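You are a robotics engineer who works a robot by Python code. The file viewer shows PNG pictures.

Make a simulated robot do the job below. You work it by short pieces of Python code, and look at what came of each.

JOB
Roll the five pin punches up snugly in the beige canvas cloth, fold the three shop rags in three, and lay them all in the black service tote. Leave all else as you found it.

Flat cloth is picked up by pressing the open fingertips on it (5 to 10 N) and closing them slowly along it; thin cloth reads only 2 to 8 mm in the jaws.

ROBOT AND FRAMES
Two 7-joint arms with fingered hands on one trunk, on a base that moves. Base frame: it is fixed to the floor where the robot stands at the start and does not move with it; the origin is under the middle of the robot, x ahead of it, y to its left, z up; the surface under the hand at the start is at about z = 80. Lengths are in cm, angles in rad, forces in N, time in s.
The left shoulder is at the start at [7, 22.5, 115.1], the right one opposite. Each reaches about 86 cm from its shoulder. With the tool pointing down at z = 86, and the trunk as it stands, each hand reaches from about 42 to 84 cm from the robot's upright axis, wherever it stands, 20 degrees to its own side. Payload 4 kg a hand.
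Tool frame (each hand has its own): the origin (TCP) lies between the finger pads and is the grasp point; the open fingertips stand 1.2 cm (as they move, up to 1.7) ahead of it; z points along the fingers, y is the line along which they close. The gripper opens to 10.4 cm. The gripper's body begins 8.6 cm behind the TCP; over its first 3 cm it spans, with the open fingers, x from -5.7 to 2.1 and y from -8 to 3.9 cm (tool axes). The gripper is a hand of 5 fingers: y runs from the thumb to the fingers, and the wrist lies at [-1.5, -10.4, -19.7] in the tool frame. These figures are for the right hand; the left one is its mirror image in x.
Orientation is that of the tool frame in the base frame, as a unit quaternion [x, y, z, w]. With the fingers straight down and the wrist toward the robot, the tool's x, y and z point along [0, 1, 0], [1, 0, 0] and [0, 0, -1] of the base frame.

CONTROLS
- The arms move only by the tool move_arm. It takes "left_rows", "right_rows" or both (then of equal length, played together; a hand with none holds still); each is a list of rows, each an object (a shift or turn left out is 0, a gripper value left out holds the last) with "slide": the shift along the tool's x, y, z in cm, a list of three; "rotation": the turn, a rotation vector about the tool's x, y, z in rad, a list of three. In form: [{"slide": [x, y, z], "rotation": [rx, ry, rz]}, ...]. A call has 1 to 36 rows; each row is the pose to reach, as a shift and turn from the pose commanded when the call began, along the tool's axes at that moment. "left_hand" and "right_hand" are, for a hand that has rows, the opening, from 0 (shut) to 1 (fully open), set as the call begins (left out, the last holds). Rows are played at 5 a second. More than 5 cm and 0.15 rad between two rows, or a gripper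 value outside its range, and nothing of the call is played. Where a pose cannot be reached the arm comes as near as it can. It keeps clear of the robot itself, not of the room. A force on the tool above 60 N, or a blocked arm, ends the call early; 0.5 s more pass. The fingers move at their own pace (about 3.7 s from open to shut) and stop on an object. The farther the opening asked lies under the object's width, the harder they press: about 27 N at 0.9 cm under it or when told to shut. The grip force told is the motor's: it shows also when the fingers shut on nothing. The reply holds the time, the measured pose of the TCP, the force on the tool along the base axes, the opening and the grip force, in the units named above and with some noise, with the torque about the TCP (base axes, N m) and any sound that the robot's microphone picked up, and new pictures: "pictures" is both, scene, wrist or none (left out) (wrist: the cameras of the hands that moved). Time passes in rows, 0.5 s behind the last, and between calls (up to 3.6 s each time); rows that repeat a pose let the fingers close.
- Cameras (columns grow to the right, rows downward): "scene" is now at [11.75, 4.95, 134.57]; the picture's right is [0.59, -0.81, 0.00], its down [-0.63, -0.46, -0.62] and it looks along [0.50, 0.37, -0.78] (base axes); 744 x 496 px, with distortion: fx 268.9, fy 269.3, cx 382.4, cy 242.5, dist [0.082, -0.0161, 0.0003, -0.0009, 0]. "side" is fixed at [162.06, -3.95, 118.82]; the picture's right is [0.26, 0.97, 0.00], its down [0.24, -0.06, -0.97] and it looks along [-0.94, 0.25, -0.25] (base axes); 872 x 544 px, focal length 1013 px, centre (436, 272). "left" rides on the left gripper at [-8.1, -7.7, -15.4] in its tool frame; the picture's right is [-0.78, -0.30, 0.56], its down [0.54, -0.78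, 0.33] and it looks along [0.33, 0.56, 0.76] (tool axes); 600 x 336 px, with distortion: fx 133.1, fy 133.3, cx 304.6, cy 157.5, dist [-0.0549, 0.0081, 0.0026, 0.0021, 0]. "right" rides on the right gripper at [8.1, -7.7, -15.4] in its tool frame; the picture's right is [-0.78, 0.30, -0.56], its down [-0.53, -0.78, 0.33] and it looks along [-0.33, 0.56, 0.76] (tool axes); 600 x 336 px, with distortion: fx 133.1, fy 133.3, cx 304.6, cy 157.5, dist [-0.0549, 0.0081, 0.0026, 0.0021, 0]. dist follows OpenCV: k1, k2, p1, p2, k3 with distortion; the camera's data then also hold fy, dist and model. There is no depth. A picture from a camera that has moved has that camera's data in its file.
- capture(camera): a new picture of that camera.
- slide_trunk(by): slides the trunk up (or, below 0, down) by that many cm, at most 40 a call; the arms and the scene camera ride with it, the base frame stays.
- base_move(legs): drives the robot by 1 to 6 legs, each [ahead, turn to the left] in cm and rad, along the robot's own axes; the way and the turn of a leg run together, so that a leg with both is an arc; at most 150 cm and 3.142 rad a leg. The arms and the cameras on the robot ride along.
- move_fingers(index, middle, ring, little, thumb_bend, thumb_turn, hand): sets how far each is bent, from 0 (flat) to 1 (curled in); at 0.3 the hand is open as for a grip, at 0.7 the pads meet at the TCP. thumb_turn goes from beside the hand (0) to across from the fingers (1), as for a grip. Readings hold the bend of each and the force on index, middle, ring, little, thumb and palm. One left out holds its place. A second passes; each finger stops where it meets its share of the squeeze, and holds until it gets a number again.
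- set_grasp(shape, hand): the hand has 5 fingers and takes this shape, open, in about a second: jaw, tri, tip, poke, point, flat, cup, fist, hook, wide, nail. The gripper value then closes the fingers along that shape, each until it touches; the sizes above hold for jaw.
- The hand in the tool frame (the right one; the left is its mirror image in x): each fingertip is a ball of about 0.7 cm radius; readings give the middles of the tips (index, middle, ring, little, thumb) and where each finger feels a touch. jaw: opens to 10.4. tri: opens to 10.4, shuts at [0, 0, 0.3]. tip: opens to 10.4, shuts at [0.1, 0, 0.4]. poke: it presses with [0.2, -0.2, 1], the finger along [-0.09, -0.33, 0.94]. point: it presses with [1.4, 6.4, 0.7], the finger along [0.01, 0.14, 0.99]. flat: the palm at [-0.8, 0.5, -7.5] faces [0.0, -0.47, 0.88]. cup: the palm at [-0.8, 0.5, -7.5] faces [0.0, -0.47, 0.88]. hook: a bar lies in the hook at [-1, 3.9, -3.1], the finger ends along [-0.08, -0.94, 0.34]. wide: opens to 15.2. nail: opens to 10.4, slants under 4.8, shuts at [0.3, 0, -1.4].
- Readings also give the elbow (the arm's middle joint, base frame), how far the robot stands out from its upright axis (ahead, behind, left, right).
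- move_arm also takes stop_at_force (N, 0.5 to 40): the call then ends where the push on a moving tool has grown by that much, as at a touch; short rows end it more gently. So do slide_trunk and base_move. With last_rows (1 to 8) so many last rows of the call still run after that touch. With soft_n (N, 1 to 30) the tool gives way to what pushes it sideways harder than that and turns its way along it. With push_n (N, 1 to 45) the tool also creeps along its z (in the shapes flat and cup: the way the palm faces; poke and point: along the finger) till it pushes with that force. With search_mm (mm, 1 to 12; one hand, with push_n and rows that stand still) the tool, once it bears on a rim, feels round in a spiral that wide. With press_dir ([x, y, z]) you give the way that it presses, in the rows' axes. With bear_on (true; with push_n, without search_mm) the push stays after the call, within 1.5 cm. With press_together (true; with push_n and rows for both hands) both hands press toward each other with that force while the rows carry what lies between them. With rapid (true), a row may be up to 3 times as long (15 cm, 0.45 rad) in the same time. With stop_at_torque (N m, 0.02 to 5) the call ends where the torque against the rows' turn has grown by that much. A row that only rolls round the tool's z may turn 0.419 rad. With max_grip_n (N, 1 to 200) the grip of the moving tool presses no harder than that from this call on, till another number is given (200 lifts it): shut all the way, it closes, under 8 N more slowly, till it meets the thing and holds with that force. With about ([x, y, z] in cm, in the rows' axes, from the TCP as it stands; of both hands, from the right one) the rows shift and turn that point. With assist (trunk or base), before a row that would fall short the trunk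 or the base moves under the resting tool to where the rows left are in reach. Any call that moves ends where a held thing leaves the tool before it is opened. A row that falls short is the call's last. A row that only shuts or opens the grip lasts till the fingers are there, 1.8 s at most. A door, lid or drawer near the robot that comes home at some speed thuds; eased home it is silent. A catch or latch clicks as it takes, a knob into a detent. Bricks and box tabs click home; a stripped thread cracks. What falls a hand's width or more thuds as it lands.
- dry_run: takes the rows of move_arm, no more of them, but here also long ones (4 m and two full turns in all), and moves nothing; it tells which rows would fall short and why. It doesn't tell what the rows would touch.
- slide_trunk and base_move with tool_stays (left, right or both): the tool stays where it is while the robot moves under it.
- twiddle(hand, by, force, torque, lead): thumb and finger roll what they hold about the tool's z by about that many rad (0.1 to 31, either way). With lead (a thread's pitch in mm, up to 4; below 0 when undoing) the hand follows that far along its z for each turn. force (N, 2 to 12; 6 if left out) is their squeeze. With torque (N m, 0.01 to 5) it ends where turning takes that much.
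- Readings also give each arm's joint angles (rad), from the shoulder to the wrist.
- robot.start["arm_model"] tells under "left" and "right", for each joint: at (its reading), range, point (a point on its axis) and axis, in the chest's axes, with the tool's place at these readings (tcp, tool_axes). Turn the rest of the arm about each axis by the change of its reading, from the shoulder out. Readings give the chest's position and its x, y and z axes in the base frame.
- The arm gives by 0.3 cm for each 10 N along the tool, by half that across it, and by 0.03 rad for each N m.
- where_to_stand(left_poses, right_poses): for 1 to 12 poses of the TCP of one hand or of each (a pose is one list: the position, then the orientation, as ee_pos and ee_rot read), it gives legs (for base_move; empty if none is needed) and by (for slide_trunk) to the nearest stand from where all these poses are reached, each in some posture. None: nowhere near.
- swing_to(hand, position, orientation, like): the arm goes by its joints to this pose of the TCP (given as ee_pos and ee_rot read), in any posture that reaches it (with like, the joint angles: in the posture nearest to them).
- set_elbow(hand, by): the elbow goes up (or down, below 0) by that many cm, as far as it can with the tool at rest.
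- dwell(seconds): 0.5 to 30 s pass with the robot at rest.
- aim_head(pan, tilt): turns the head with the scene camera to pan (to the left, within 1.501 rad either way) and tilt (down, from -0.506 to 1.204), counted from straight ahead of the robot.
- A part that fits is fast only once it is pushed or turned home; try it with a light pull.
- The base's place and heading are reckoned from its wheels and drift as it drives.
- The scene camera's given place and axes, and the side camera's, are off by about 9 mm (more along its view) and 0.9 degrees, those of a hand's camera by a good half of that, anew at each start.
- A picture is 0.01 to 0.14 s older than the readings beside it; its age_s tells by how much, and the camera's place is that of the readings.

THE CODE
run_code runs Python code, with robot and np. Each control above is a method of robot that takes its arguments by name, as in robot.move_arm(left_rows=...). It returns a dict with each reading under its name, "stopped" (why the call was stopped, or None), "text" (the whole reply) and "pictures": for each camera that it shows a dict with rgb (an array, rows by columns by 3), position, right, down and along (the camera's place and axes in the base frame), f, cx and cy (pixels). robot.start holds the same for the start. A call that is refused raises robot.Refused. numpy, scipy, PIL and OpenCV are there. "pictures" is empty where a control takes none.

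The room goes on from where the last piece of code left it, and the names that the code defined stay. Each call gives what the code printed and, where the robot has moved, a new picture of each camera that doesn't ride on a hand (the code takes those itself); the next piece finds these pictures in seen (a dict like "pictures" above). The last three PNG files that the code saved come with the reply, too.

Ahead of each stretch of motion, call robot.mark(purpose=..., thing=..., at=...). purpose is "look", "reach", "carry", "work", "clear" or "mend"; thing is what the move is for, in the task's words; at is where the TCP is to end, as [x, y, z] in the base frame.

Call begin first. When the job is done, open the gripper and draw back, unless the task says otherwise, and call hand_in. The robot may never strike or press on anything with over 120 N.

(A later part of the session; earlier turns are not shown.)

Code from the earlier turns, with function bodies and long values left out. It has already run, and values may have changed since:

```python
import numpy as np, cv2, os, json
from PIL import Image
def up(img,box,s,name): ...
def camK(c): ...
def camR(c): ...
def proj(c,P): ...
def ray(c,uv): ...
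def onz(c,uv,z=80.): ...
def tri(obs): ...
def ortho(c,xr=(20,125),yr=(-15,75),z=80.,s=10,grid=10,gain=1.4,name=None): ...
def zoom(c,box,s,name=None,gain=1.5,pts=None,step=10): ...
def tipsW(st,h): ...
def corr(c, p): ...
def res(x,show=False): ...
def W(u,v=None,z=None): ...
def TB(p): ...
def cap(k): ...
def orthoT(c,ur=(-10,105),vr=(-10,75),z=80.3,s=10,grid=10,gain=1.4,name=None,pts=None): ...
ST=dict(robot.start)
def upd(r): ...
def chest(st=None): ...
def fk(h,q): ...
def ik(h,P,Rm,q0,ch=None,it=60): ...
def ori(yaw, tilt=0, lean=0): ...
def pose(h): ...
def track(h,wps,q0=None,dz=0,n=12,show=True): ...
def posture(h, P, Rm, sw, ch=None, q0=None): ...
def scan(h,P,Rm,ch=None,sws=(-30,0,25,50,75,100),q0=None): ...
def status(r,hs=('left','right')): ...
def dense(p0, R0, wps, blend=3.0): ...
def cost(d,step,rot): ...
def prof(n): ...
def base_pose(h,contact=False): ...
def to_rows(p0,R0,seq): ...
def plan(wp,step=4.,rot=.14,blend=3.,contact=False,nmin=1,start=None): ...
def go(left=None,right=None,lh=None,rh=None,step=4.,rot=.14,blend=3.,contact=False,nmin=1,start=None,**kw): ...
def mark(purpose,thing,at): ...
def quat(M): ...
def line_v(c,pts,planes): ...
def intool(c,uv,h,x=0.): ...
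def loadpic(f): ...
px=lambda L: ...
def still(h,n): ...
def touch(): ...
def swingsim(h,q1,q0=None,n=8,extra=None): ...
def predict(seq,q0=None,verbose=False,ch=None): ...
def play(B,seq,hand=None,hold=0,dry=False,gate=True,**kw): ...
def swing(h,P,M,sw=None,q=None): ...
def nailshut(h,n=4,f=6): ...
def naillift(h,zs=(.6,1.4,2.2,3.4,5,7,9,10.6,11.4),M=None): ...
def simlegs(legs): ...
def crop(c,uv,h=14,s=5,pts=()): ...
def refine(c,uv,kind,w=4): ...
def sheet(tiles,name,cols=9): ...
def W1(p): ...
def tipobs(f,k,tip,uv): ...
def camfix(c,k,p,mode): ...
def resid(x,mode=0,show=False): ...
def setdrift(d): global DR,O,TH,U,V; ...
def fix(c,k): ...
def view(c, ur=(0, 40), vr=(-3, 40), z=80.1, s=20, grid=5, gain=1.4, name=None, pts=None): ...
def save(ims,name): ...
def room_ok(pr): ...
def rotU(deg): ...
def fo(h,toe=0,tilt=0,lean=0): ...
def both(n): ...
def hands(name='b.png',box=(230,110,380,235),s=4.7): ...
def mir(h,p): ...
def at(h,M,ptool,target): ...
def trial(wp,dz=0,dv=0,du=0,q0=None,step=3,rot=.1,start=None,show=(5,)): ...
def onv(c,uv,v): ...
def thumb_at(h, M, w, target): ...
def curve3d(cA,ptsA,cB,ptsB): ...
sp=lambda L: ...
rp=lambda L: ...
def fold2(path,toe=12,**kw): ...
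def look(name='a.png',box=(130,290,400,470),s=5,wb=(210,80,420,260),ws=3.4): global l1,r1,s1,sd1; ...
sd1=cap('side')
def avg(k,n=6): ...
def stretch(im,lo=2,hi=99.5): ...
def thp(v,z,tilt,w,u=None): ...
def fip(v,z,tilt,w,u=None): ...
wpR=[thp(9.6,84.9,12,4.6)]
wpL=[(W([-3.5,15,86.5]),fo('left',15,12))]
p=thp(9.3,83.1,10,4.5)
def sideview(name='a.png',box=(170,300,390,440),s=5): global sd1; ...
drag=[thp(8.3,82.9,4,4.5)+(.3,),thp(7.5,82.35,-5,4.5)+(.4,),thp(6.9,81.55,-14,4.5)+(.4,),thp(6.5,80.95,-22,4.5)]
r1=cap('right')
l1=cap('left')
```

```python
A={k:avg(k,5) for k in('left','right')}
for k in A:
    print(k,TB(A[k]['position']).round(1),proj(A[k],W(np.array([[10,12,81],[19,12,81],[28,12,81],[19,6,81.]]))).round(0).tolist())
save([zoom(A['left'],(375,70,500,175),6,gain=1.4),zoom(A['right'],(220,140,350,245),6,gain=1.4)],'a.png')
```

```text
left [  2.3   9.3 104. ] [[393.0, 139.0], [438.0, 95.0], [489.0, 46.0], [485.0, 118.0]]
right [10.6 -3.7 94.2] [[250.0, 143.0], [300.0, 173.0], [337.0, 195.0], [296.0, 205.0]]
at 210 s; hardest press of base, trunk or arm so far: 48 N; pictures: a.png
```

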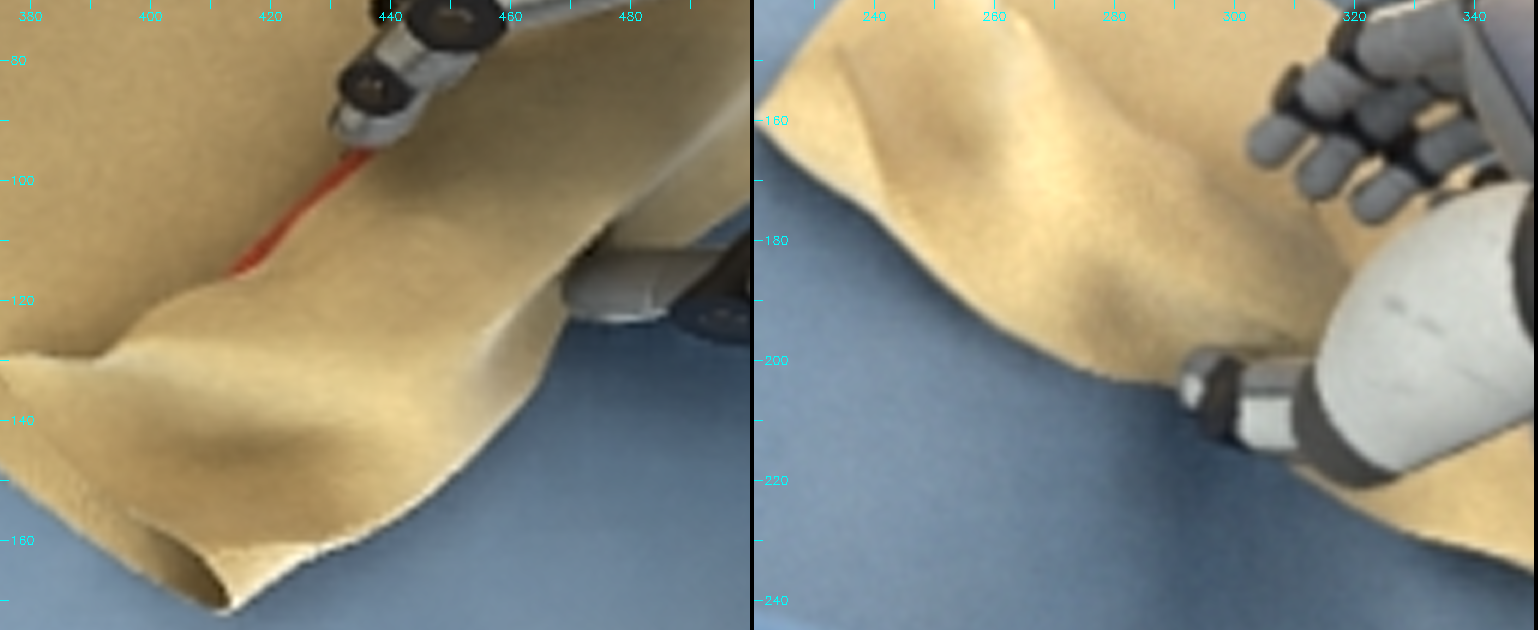

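```python
for uv in[(413,116),(419,114.5),(425,106),(432,100),(438,95.5)]:
    print('L',uv,[TB(onz(A['left'],uv,z)).round(1)[:2].tolist() for z in(80.8,81.5,82.2)])
for uv in[(413,115),(422,105),(433,95)]:
    print('Lred',uv,TB(onz(A['left'],uv,80.75)).round(1))
for uv in[(275,155),(283,162),(291,164),(299,170),(308,175),(318,183)]:
    print('R',uv,[TB(onz(A['right'],uv,z)).round(1)[:2].tolist() for z in(80.8,81.5,82.2)])
for uv in[(254,352),(266,361),(282,364),(291,377),(305,384),(322,395),(342,408)]:
    print('S',uv,[TB(onz(sd1,uv,z)).round(1)[:2].tolist() for z in(80.8,81.5,82.2)])
print(ST['right_bend'])
```

```text
L (413, 116) [[[14.7, 12.4, 80.8]], [[14.3, 12.3, 81.5]], [[13.9, 12.2, 82.2]]]
L (419, 114.5) [[[15.3, 11.9, 80.8]], [[14.9, 11.9, 81.5]], [[14.5, 11.8, 82.2]]]
L (425, 106) [[[16.9, 12.2, 80.8]], [[16.4, 12.1, 81.5]], [[16.0, 12.0, 82.2]]]
L (432, 100) [[[18.1, 12.1, 80.8]], [[17.7, 12.0, 81.5]], [[17.2, 11.9, 82.2]]]
L (438, 95.5) [[[19.1, 12.0, 80.8]], [[18.6, 11.9, 81.5]], [[18.1, 11.8, 82.2]]]
Lred (413, 115) [[14.8 12.5 80.8]]
Lred (422, 105) [[16.8 12.6 80.8]]
Lred (433, 95) [[18.9 12.5 80.8]]
R (275, 155) [[[14.1, 12.8, 80.8]], [[14.0, 12.0, 81.5]], [[13.8, 11.1, 82.2]]]
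R (283, 162) [[[15.8, 12.4, 80.8]], [[15.5, 11.5, 81.5]], [[15.2, 10.7, 82.2]]]
R (291, 164) [[[17.2, 13.0, 80.8]], [[16.9, 12.1, 81.5]], [[16.5, 11.3, 82.2]]]
R (299, 170) [[[18.9, 12.7, 80.8]], [[18.5, 11.9, 81.5]], [[18.1, 11.0, 82.2]]]
R (308, 175) [[[20.9, 12.8, 80.8]], [[20.4, 12.0, 81.5]], [[19.8, 11.1, 82.2]]]
R (318, 183) [[[23.3, 12.4, 80.8]], [[22.6, 11.5, 81.5]], [[21.9, 10.7, 82.2]]]
S (254, 352) [[[12.0, 13.4, 80.8]], [[13.8, 12.4, 81.5]], [[15.7, 11.4, 82.2]]]
S (266, 361) [[[15.6, 12.9, 80.8]], [[17.3, 12.0, 81.5]], [[19.1, 11.0, 82.2]]]
S (282, 364) [[[17.5, 13.9, 80.8]], [[19.3, 12.9, 81.5]], [[21.0, 11.9, 82.2]]]
S (291, 377) [[[21.7, 12.5, 80.8]], [[23.4, 11.6, 81.5]], [[25.1, 10.6, 82.2]]]
S (305, 384) [[[24.5, 12.6, 80.8]], [[26.1, 11.7, 81.5]], [[27.7, 10.7, 82.2]]]
S (322, 395) [[[28.3, 12.4, 80.8]], [[29.8, 11.4, 81.5]], [[31.4, 10.5, 82.2]]]
S (342, 408) [[[32.5, 12.0, 80.8]], [[33.9, 11.1, 81.5]], [[35.4, 10.2, 82.2]]]
[0.52, 0.52, 0.53, 0.52, 0.52, 1.0]
at 210 s; hardest press of base, trunk or arm so far: 48 N; pictures: none, as the robot has not moved
```

```python
wp=[thp(6.9,81.55,-8,4.5)+(.4,),thp(7.35,82.1,3,4.5)+(.3,),thp(7.5,82.25,10.5,4.5)]
mark('work','canvas cloth: tuck the flap',wp[-1][0])
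go(right=wp,step=.7,rot=.09,stop_at_force=12)
def lk(box=(170,300,390,440),lb=(375,60,500,175),rb=(220,130,350,245)):
    global sd1,l1,r1
    print(TB(tipsW(ST,'right')).round(2).tolist())
    sideview(box=box); l1=cap('left'); r1=cap('right'); save([zoom(l1,lb,5.5,gain=1.4),zoom(r1,rb,5.5,gain=1.4)],'b.png')
lk()
```

```text
right T [18.92 10.61 81.94] w 4.44 gf 0.1 F [0.6, -2.6, 1.5] ff [0.0, 0.0, 0.0, 0.0, 0.0, 0.0] el [ 44. -16. 103.] q [ 0.29  0.08 -0.92  1.53 -0.1  -1.37  0.94]
  | right joints allow a turn about the tool's z of: [0.524, -2.618] / hardest press of base, trunk or arm so far: 48 N / stops so far: 1
[[18.43, 13.52, 81.08], [20.13, 13.41, 81.03], [21.8, 13.44, 81.4], [23.29, 13.78, 82.47], [18.74, 7.63, 82.22]]
at 212 s; hardest press of base, trunk or arm so far: 48 N; pictures: scene, side, a.png, b.png
```

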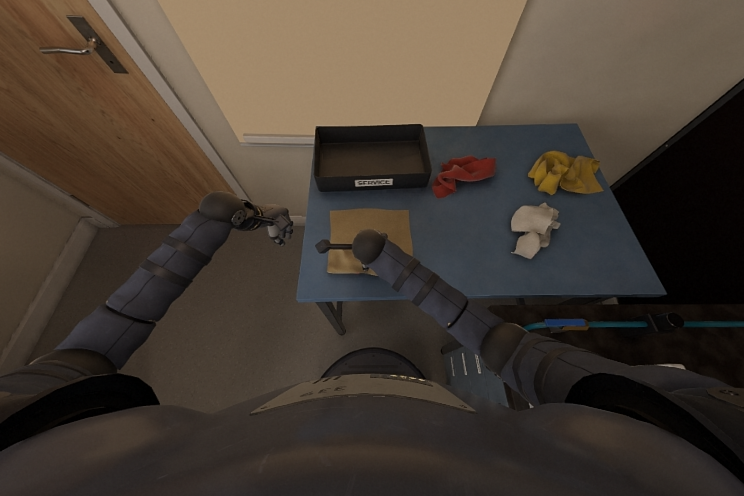

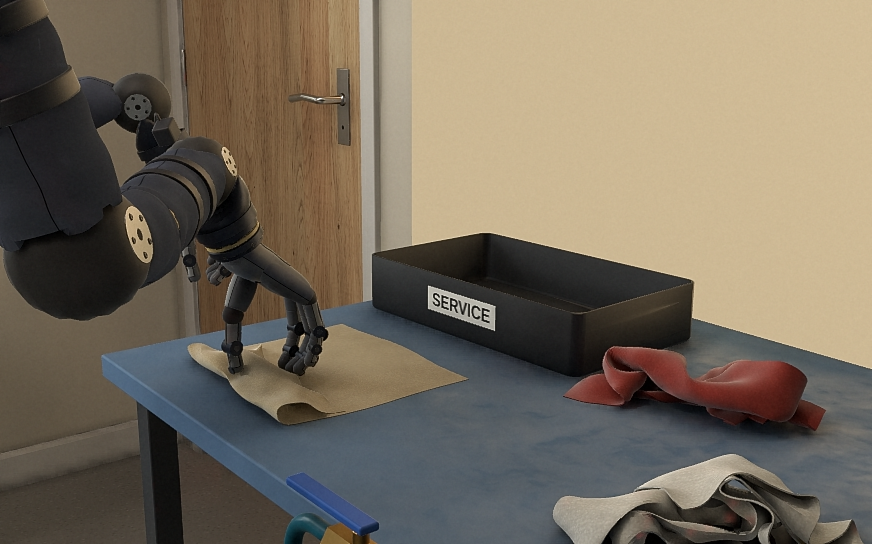

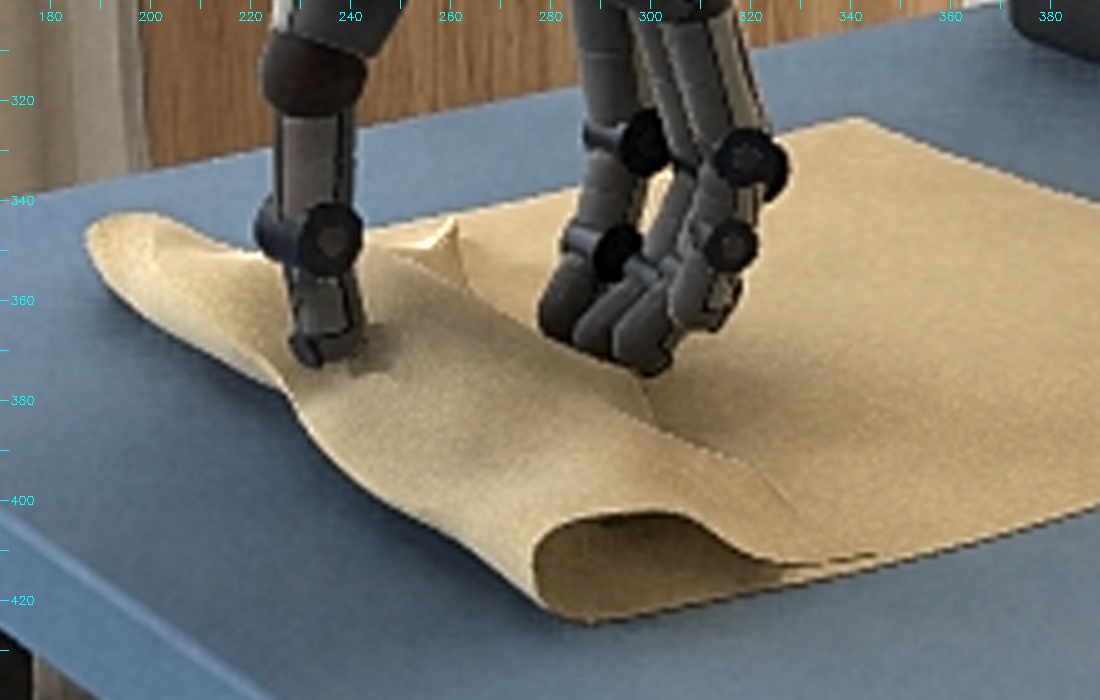

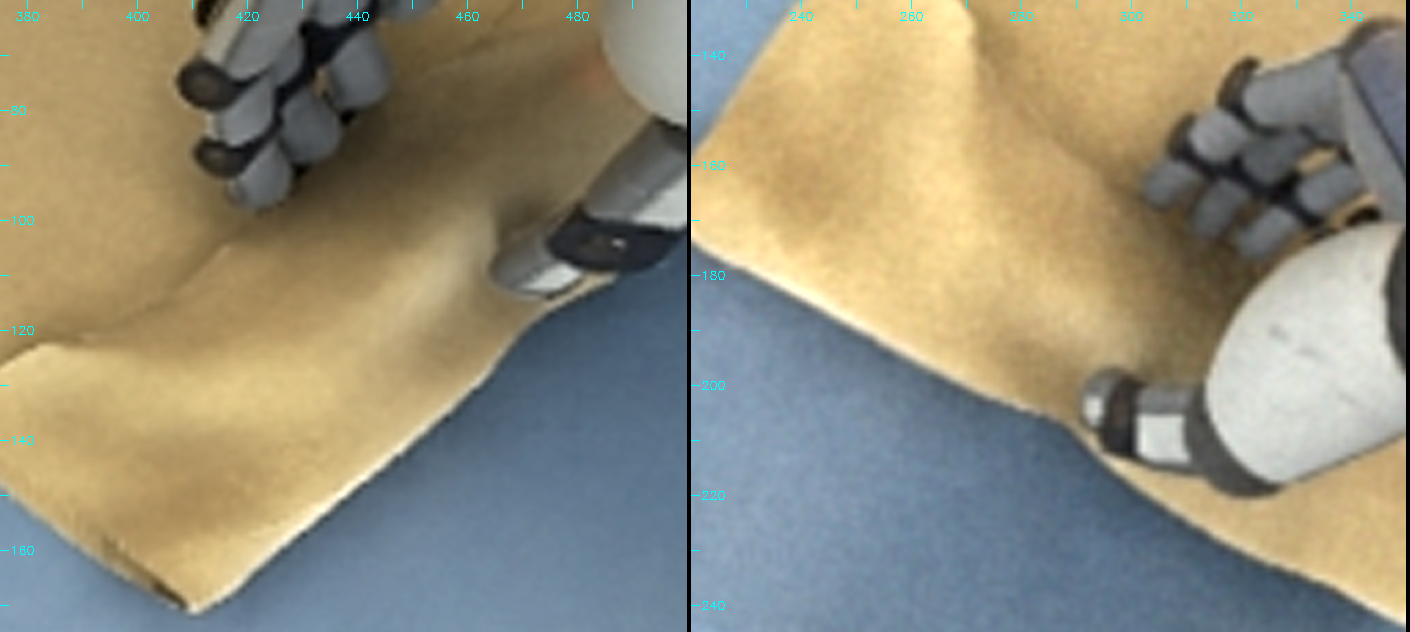

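```python
A={k:avg(k,5) for k in('left','right')}
ims=[]
for k in('left','right'):
    im=view(A[k],(6,33),(4,17),z=80.5,s=40,grid=1,gain=1.0).astype(float)
    g=im.mean(2); g=g-cv2.GaussianBlur(g,(0,0),25)*.8; g=np.clip((g-np.percentile(g,10))/(np.percentile(g,97)-np.percentile(g,10))*255,0,255).astype(np.uint8)
    ims.append(np.dstack([g]*3))
Image.fromarray(np.vstack(ims)).save('a.png')
for uv in[(297,377),(302,386),(321,393),(329,402)]:
    print('S',uv,[TB(onz(sd1,uv,z)).round(1).tolist() for z in(80.3,81)])
```

```text
S (297, 377) [[[21.0, 13.7, 80.3]], [[22.6, 12.8, 81.0]]]
S (302, 386) [[[23.6, 12.7, 80.3]], [[25.3, 11.8, 81.0]]]
S (321, 393) [[[26.6, 13.2, 80.3]], [[28.2, 12.3, 81.0]]]
S (329, 402) [[[29.3, 12.6, 80.3]], [[30.8, 11.6, 81.0]]]
at 212 s; hardest press of base, trunk or arm so far: 48 N; pictures: a.png
```

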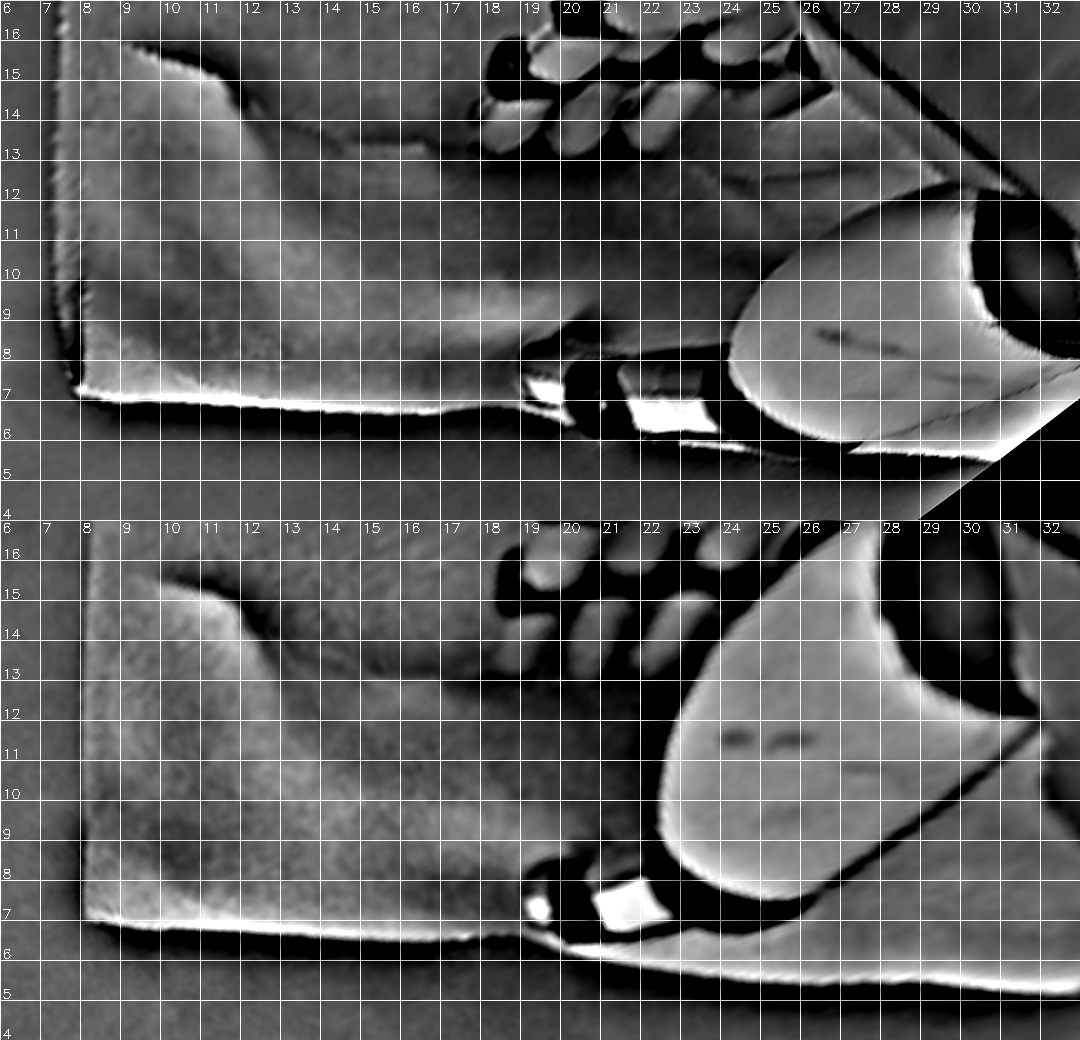

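```python
wp=[fip(13.0,81.15,16,6.1)+(.3,),fip(12.6,81.08,11,6.1)+(.3,),fip(12.25,81.05,1,6.1)]
mark('work','canvas cloth: cinch the flap round the punches',wp[-1][0])
go(right=wp,rh=.59,step=.6,rot=.08,stop_at_force=12)
lk(lb=(385,65,510,180),rb=(220,130,350,245))
```

```text
right T [18.7   8.36 81.56] w 6.29 gf 0.1 F [-1.4, -0.4, 2.9] ff [0.0, 0.0, 0.0, 0.0, 0.1, 0.0] el [ 45. -20. 102.] q [ 0.18  0.12 -1.    1.62 -0.32 -1.29  1.07]
  | right joints allow a turn about the tool's z of: [0.524, -4.014] / hardest press of base, trunk or arm so far: 48 N / stops so far: 1
[[18.17, 12.15, 81.1], [19.92, 12.13, 81.25], [21.67, 12.05, 81.56], [23.08, 12.29, 82.71], [18.53, 4.5, 81.34]]
at 214 s; hardest press of base, trunk or arm so far: 48 N; pictures: scene, side, a.png, b.png
```

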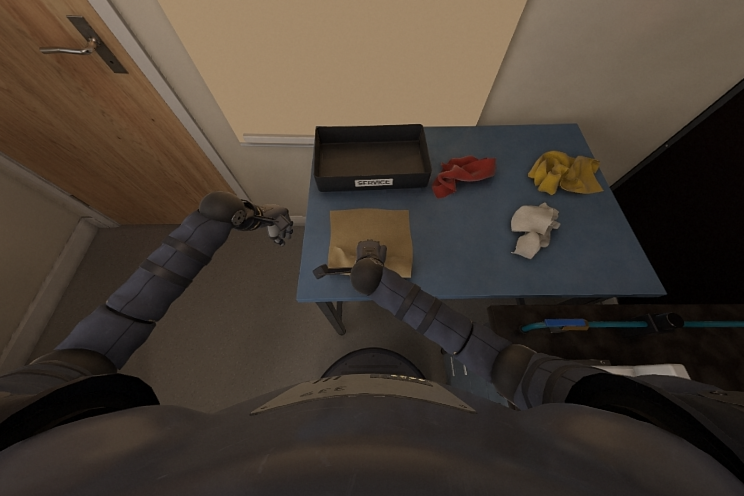

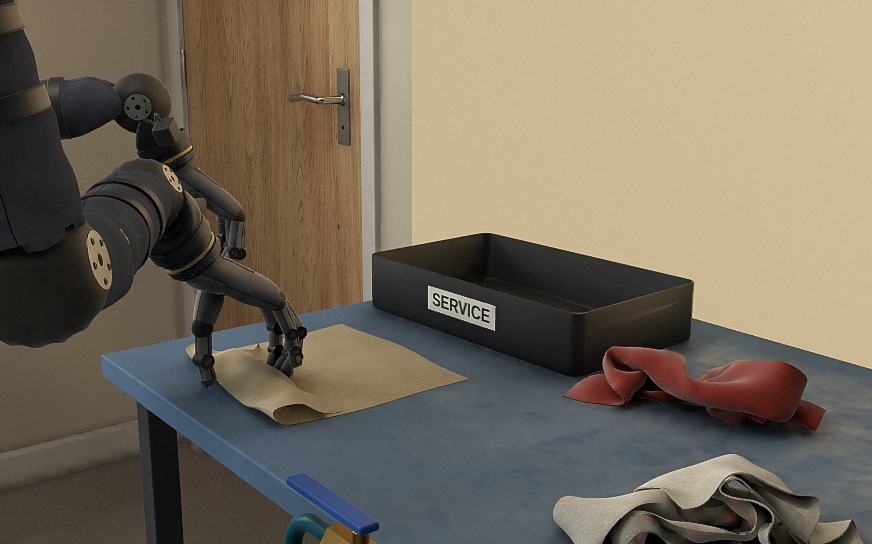

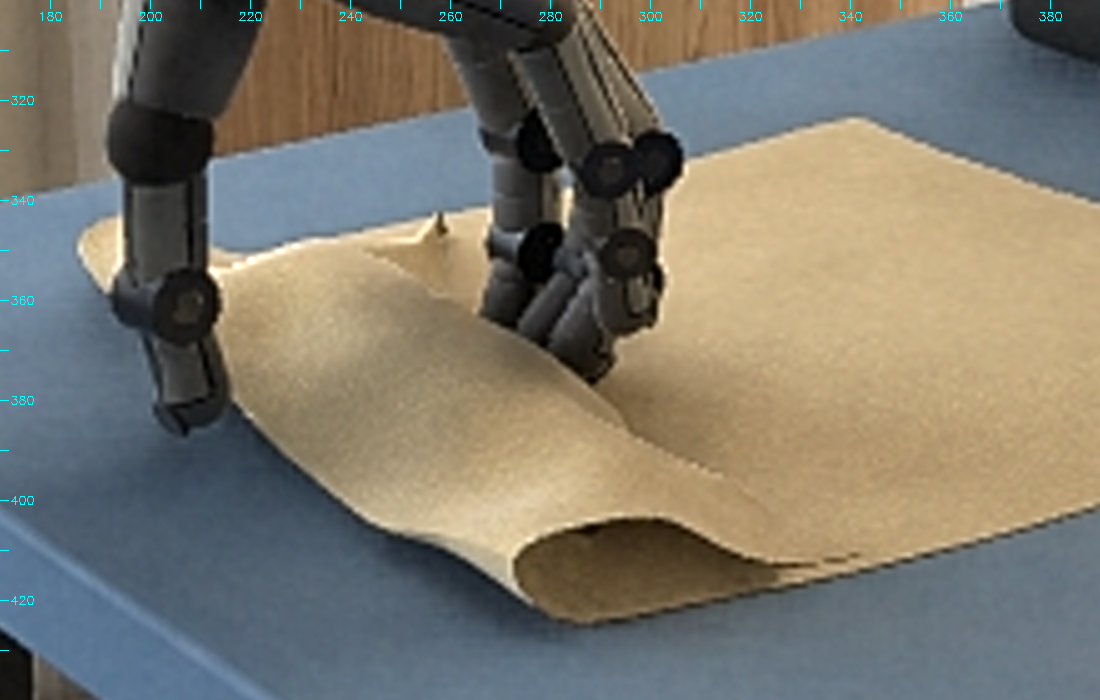

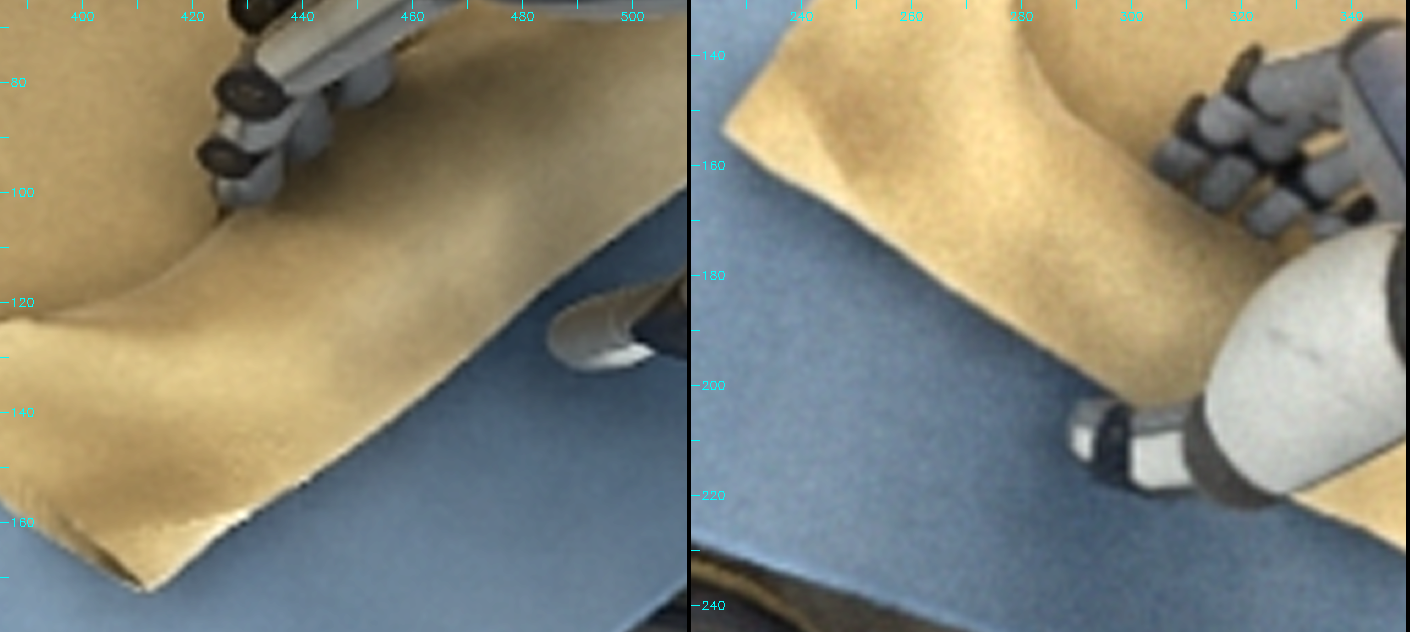

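```python
mark('work','canvas cloth: roll the punches up',fip(11.5,81.05,28,3.4)[0])
go(right=[fip(11.75,81.03,-2,5.1)],rh=.22,max_grip_n=9,step=.6,rot=.08,nmin=3,hold=3)
print(TB(tipsW(ST,'right')).round(2).tolist()); w=ST['right_gripper_width']
if 4.3<w<5.9:
    go(right=[fip(11.6,81.05,8,w-.3)+(.2,),fip(11.5,81.05,20,w-1.1)],step=.5,rot=.07,stop_at_force=14)
lk(lb=(385,65,510,180),rb=(220,130,350,245))
```

```text
right T [18.61  8.52 81.61] w 4.12 gf 5.5 F [0.2, -0.6, 7.6] ff [0.4, 0.1, 0.0, 0.0, 0.3, 0.1] el [ 45. -20. 102.] q [ 0.17  0.13 -1.01  1.62 -0.39 -1.26  1.1 ]
  | right joints allow a turn about the tool's z of: [0.524, -4.189] / hardest press of base, trunk or arm so far: 48 N / stops so far: 1
[[18.08, 11.18, 81.36], [19.79, 11.16, 81.32], [21.44, 10.83, 81.55], [22.93, 10.66, 82.89], [18.46, 5.25, 81.22]]
[[18.08, 11.18, 81.36], [19.79, 11.16, 81.32], [21.44, 10.83, 81.55], [22.93, 10.66, 82.89], [18.46, 5.25, 81.22]]
at 215 s; hardest press of base, trunk or arm so far: 48 N; pictures: scene, side, a.png, b.png
```

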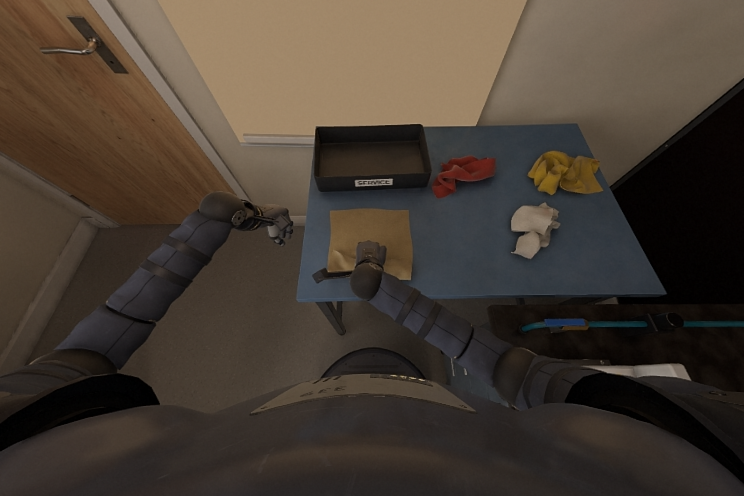

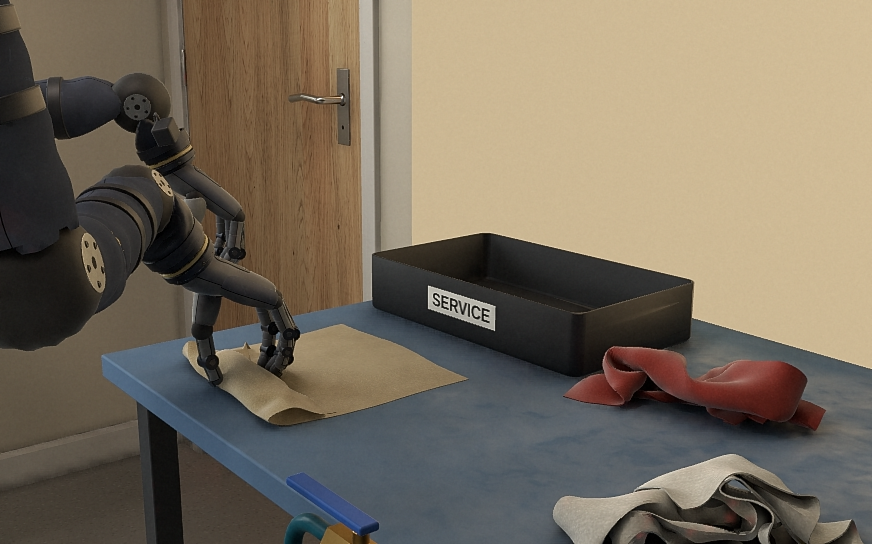

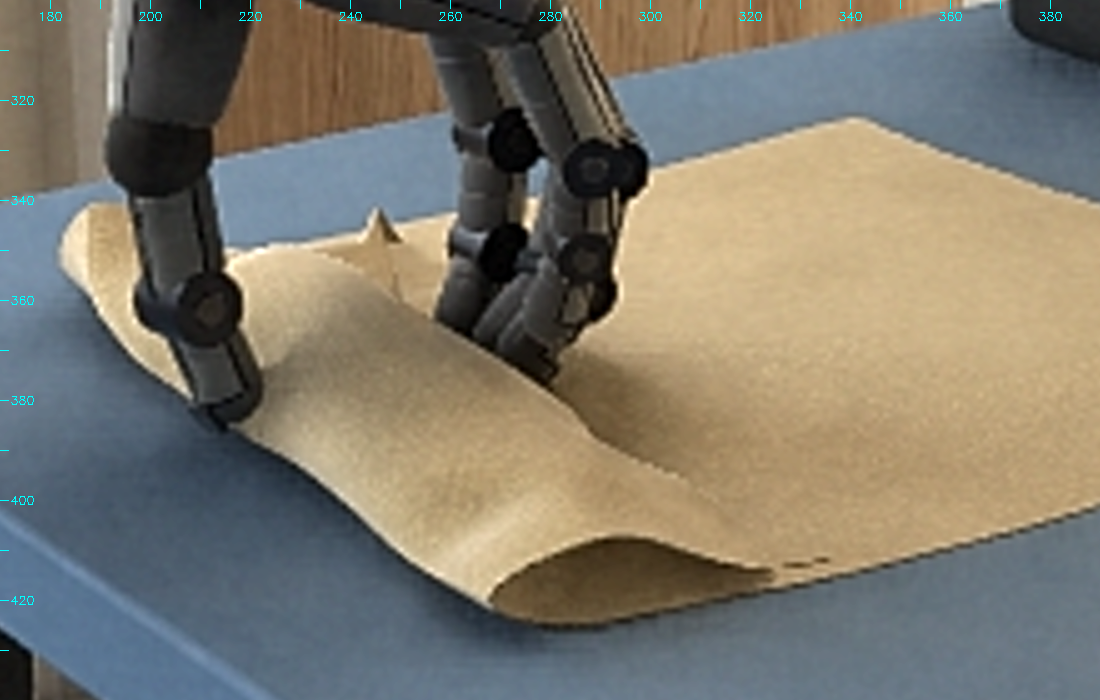

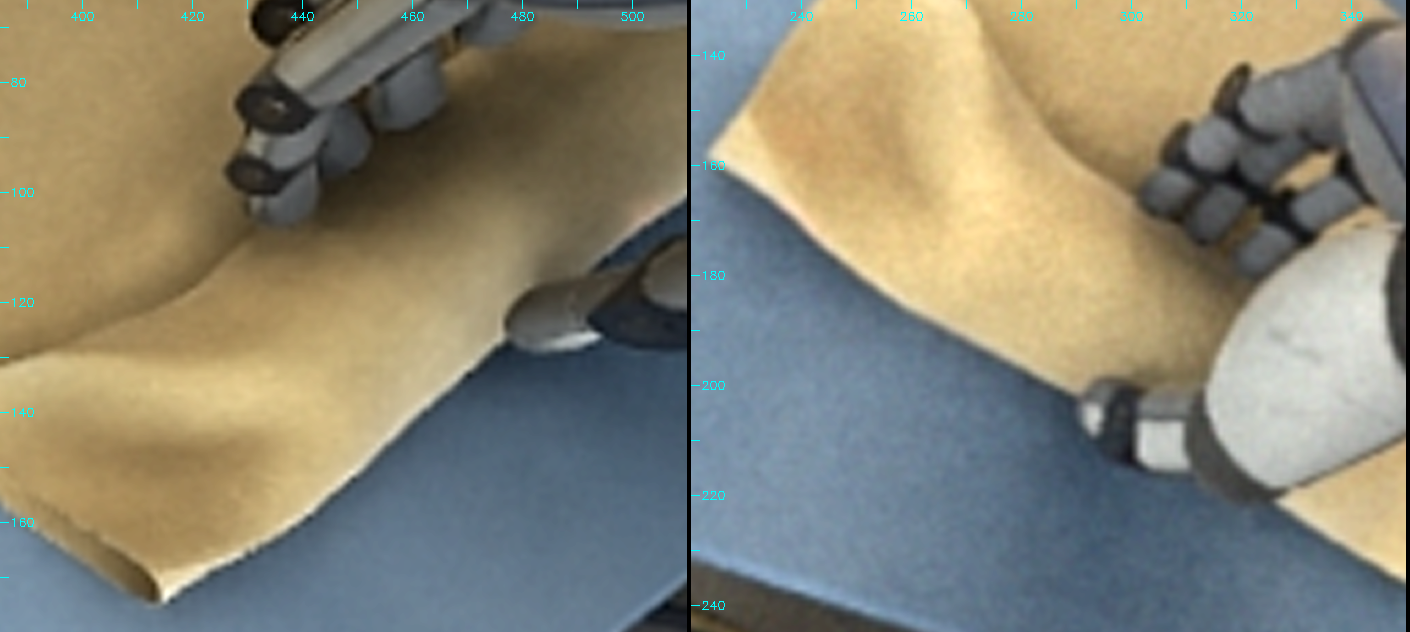

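```python
r=robot.capture(camera='side'); print([k for k in r.keys()][:12]); 
r=robot.dry_run(**still('right',1)); print(r['text'][:1500])
A={k:avg(k,4) for k in('left','right')}
ims=[]
for k in('left','right'):
    im=view(A[k],(6,33),(3,17),z=80.5,s=40,grid=1,gain=1.0).astype(float)
    g=im.mean(2); g=g-cv2.GaussianBlur(g,(0,0),25)*.7; g=np.clip((g-np.percentile(g,10))/(np.percentile(g,97)-np.percentile(g,10))*255,0,255).astype(np.uint8)
    ims.append(np.dstack([g]*3))
Image.fromarray(np.vstack(ims)).save('b.png'); sideview();
```

```text
['stopped', 'text', 'taken', 'pictures']
every row is in reach
right fingertips at the last pose, as now bent (base frame): [[55.3, 7.4, 81.0], [56.8, 8.1, 81.0], [58.5, 8.4, 81.3], [60.0, 8.8, 82.6], [57.9, 2.2, 80.9]]
at 215 s; hardest press of base, trunk or arm so far: 48 N; pictures: scene, side, b.png, a.png
```

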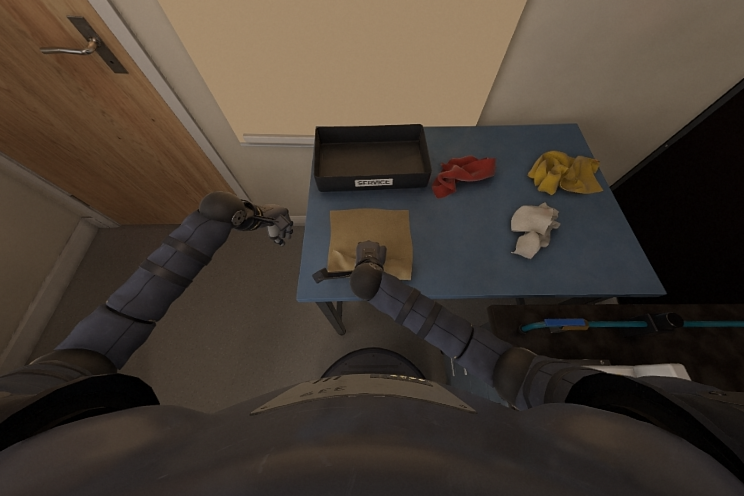

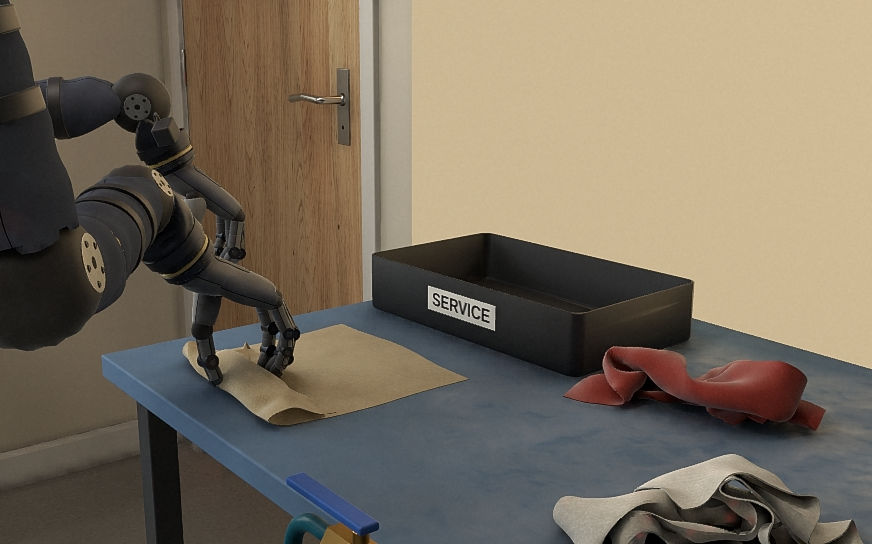

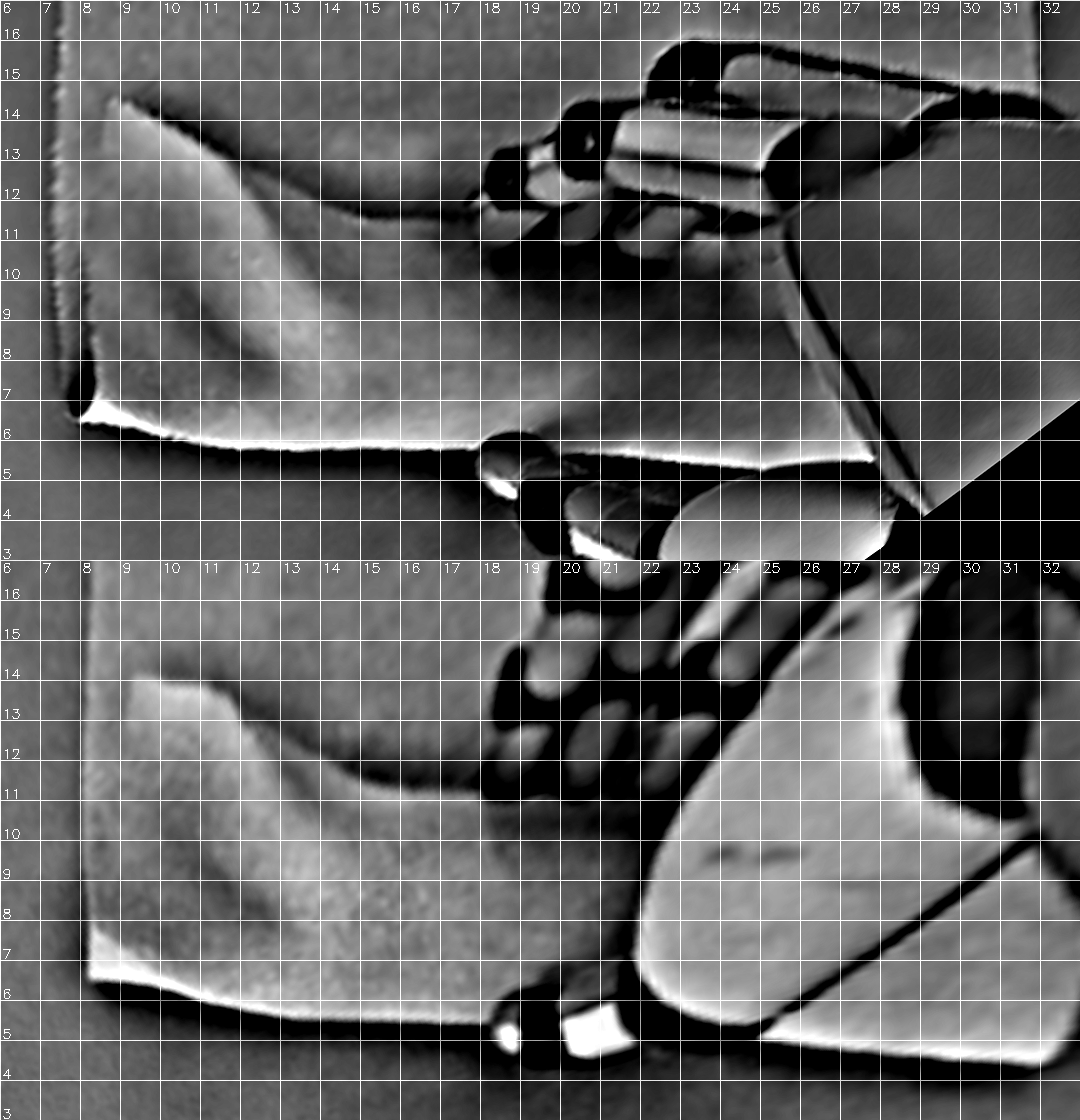

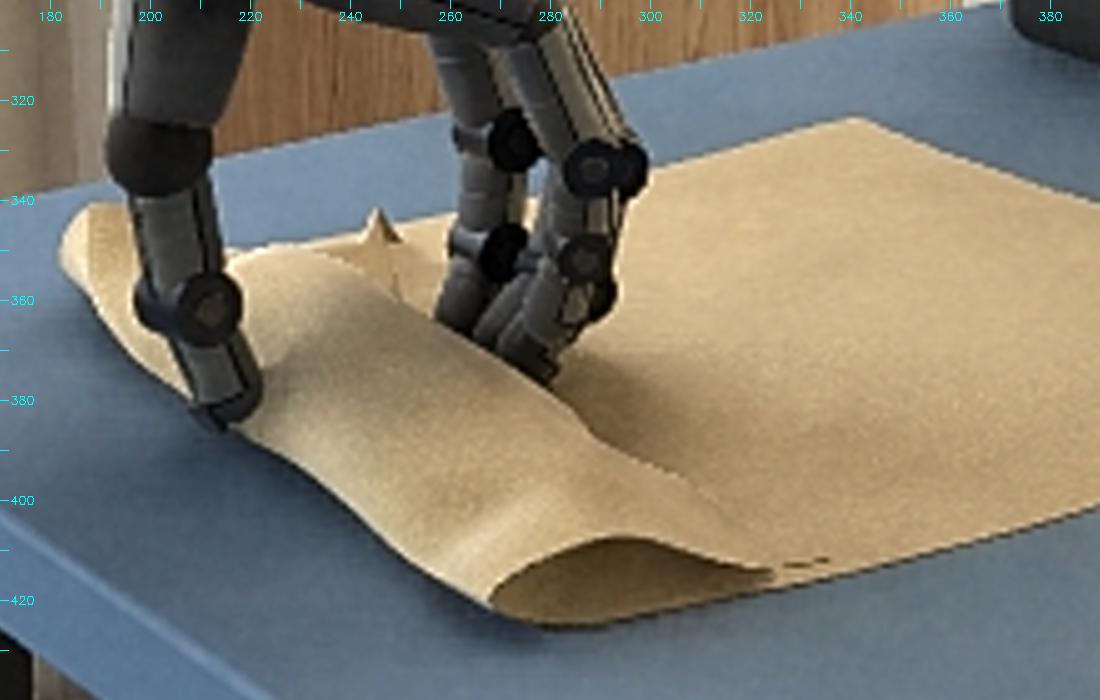

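```python
go(right=[fip(11.15,81.1,8,4.1)+(.2,),fip(11.15,81.1,20,3.7)],step=.5,rot=.07,contact=True,hold=1)
lk(lb=(385,65,510,180),rb=(220,130,350,245))
```

```text
right T [18.8   8.87 82.41] w 2.64 gf 4.6 F [0.2, -1.3, 4.9] ff [0.0, 0.0, 0.0, 0.0, 0.6, 0.0] el [ 43. -16. 103.] q [ 0.3   0.04 -0.85  1.51  0.04 -1.48  0.86]
  | right joints allow a turn about the tool's z of: [0.349, -2.269] / hardest press of base, trunk or arm so far: 48 N / stops so far: 1
[[18.3, 10.48, 81.41], [20.03, 10.72, 81.34], [21.66, 10.58, 81.77], [23.17, 10.84, 82.96], [18.7, 7.08, 82.86]]
at 218 s; hardest press of base, trunk or arm so far: 48 N; pictures: scene, side, a.png, b.png
```

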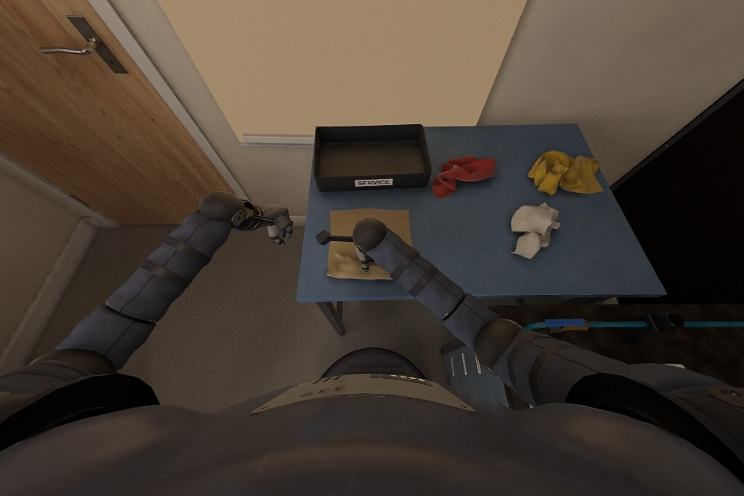

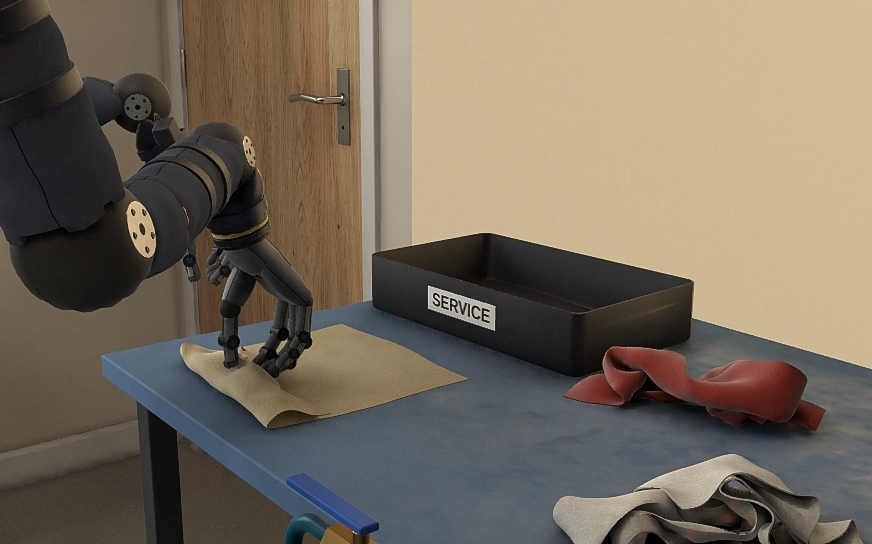

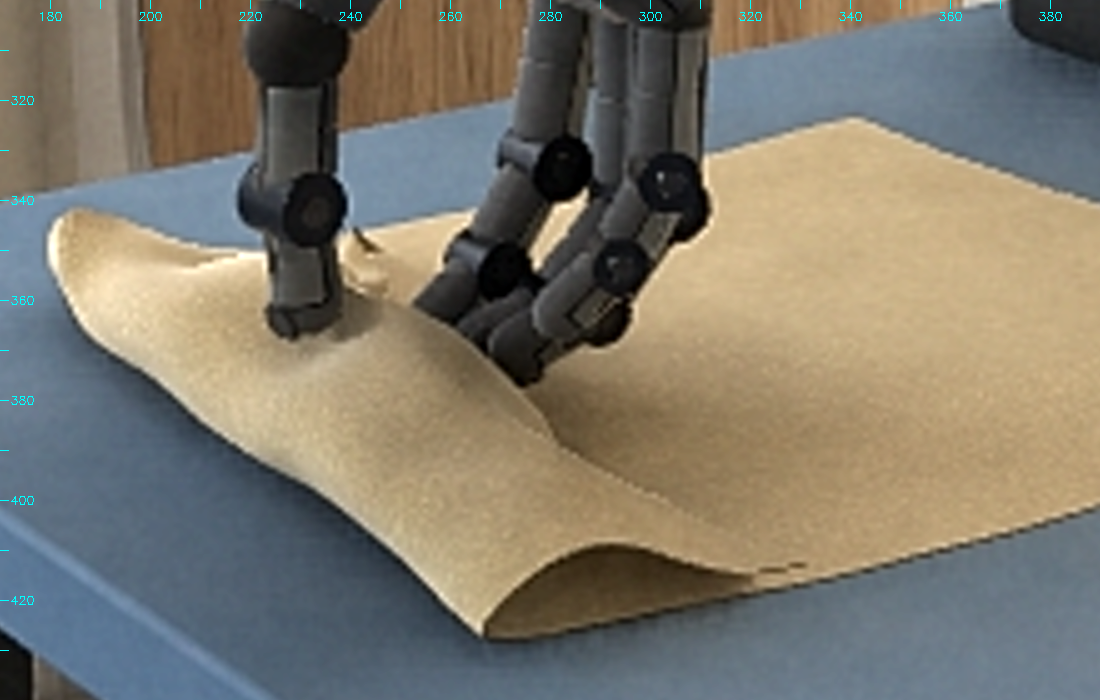

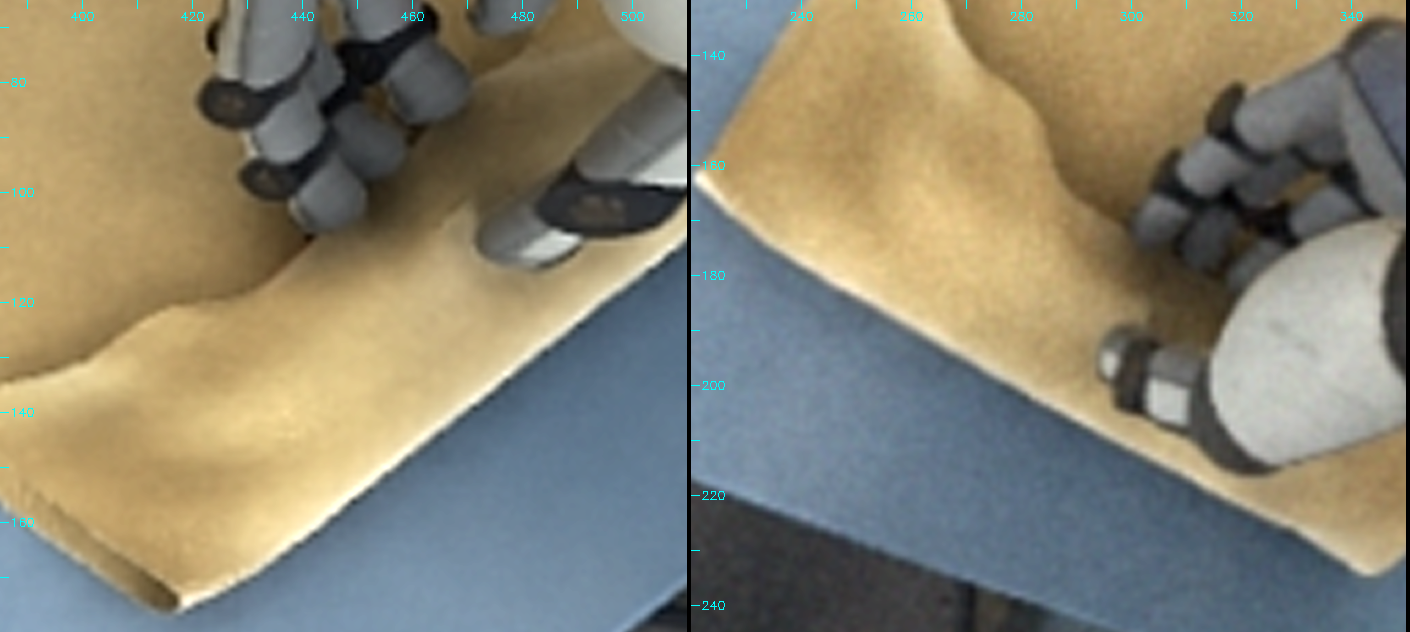

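```python
def ortho2(z=80.8,ur=(6,33),vr=(2,17),s=40,n=4,name='b.png',ks=('left','right')):
    global A
    A={k:avg(k,n) for k in ks}; ims=[]
    for k in ks:
        im=view(A[k],ur,vr,z=z,s=s,grid=1 if s>=30 else 2,gain=1.0).astype(float)
        g=cv2.GaussianBlur(im.mean(2),(0,0),25)[...,None]; im=np.clip((im-g*.6)*3.0,0,255).astype(np.uint8); ims.append(im)
    Image.fromarray(np.vstack(ims)).save(name)
ortho2()
s1=cap('scene'); view(s1,(0,40),(0,35),z=80.3,s=22,name='a.png');
```

```text
at 218 s; hardest press of base, trunk or arm so far: 48 N; pictures: b.png, a.png
```

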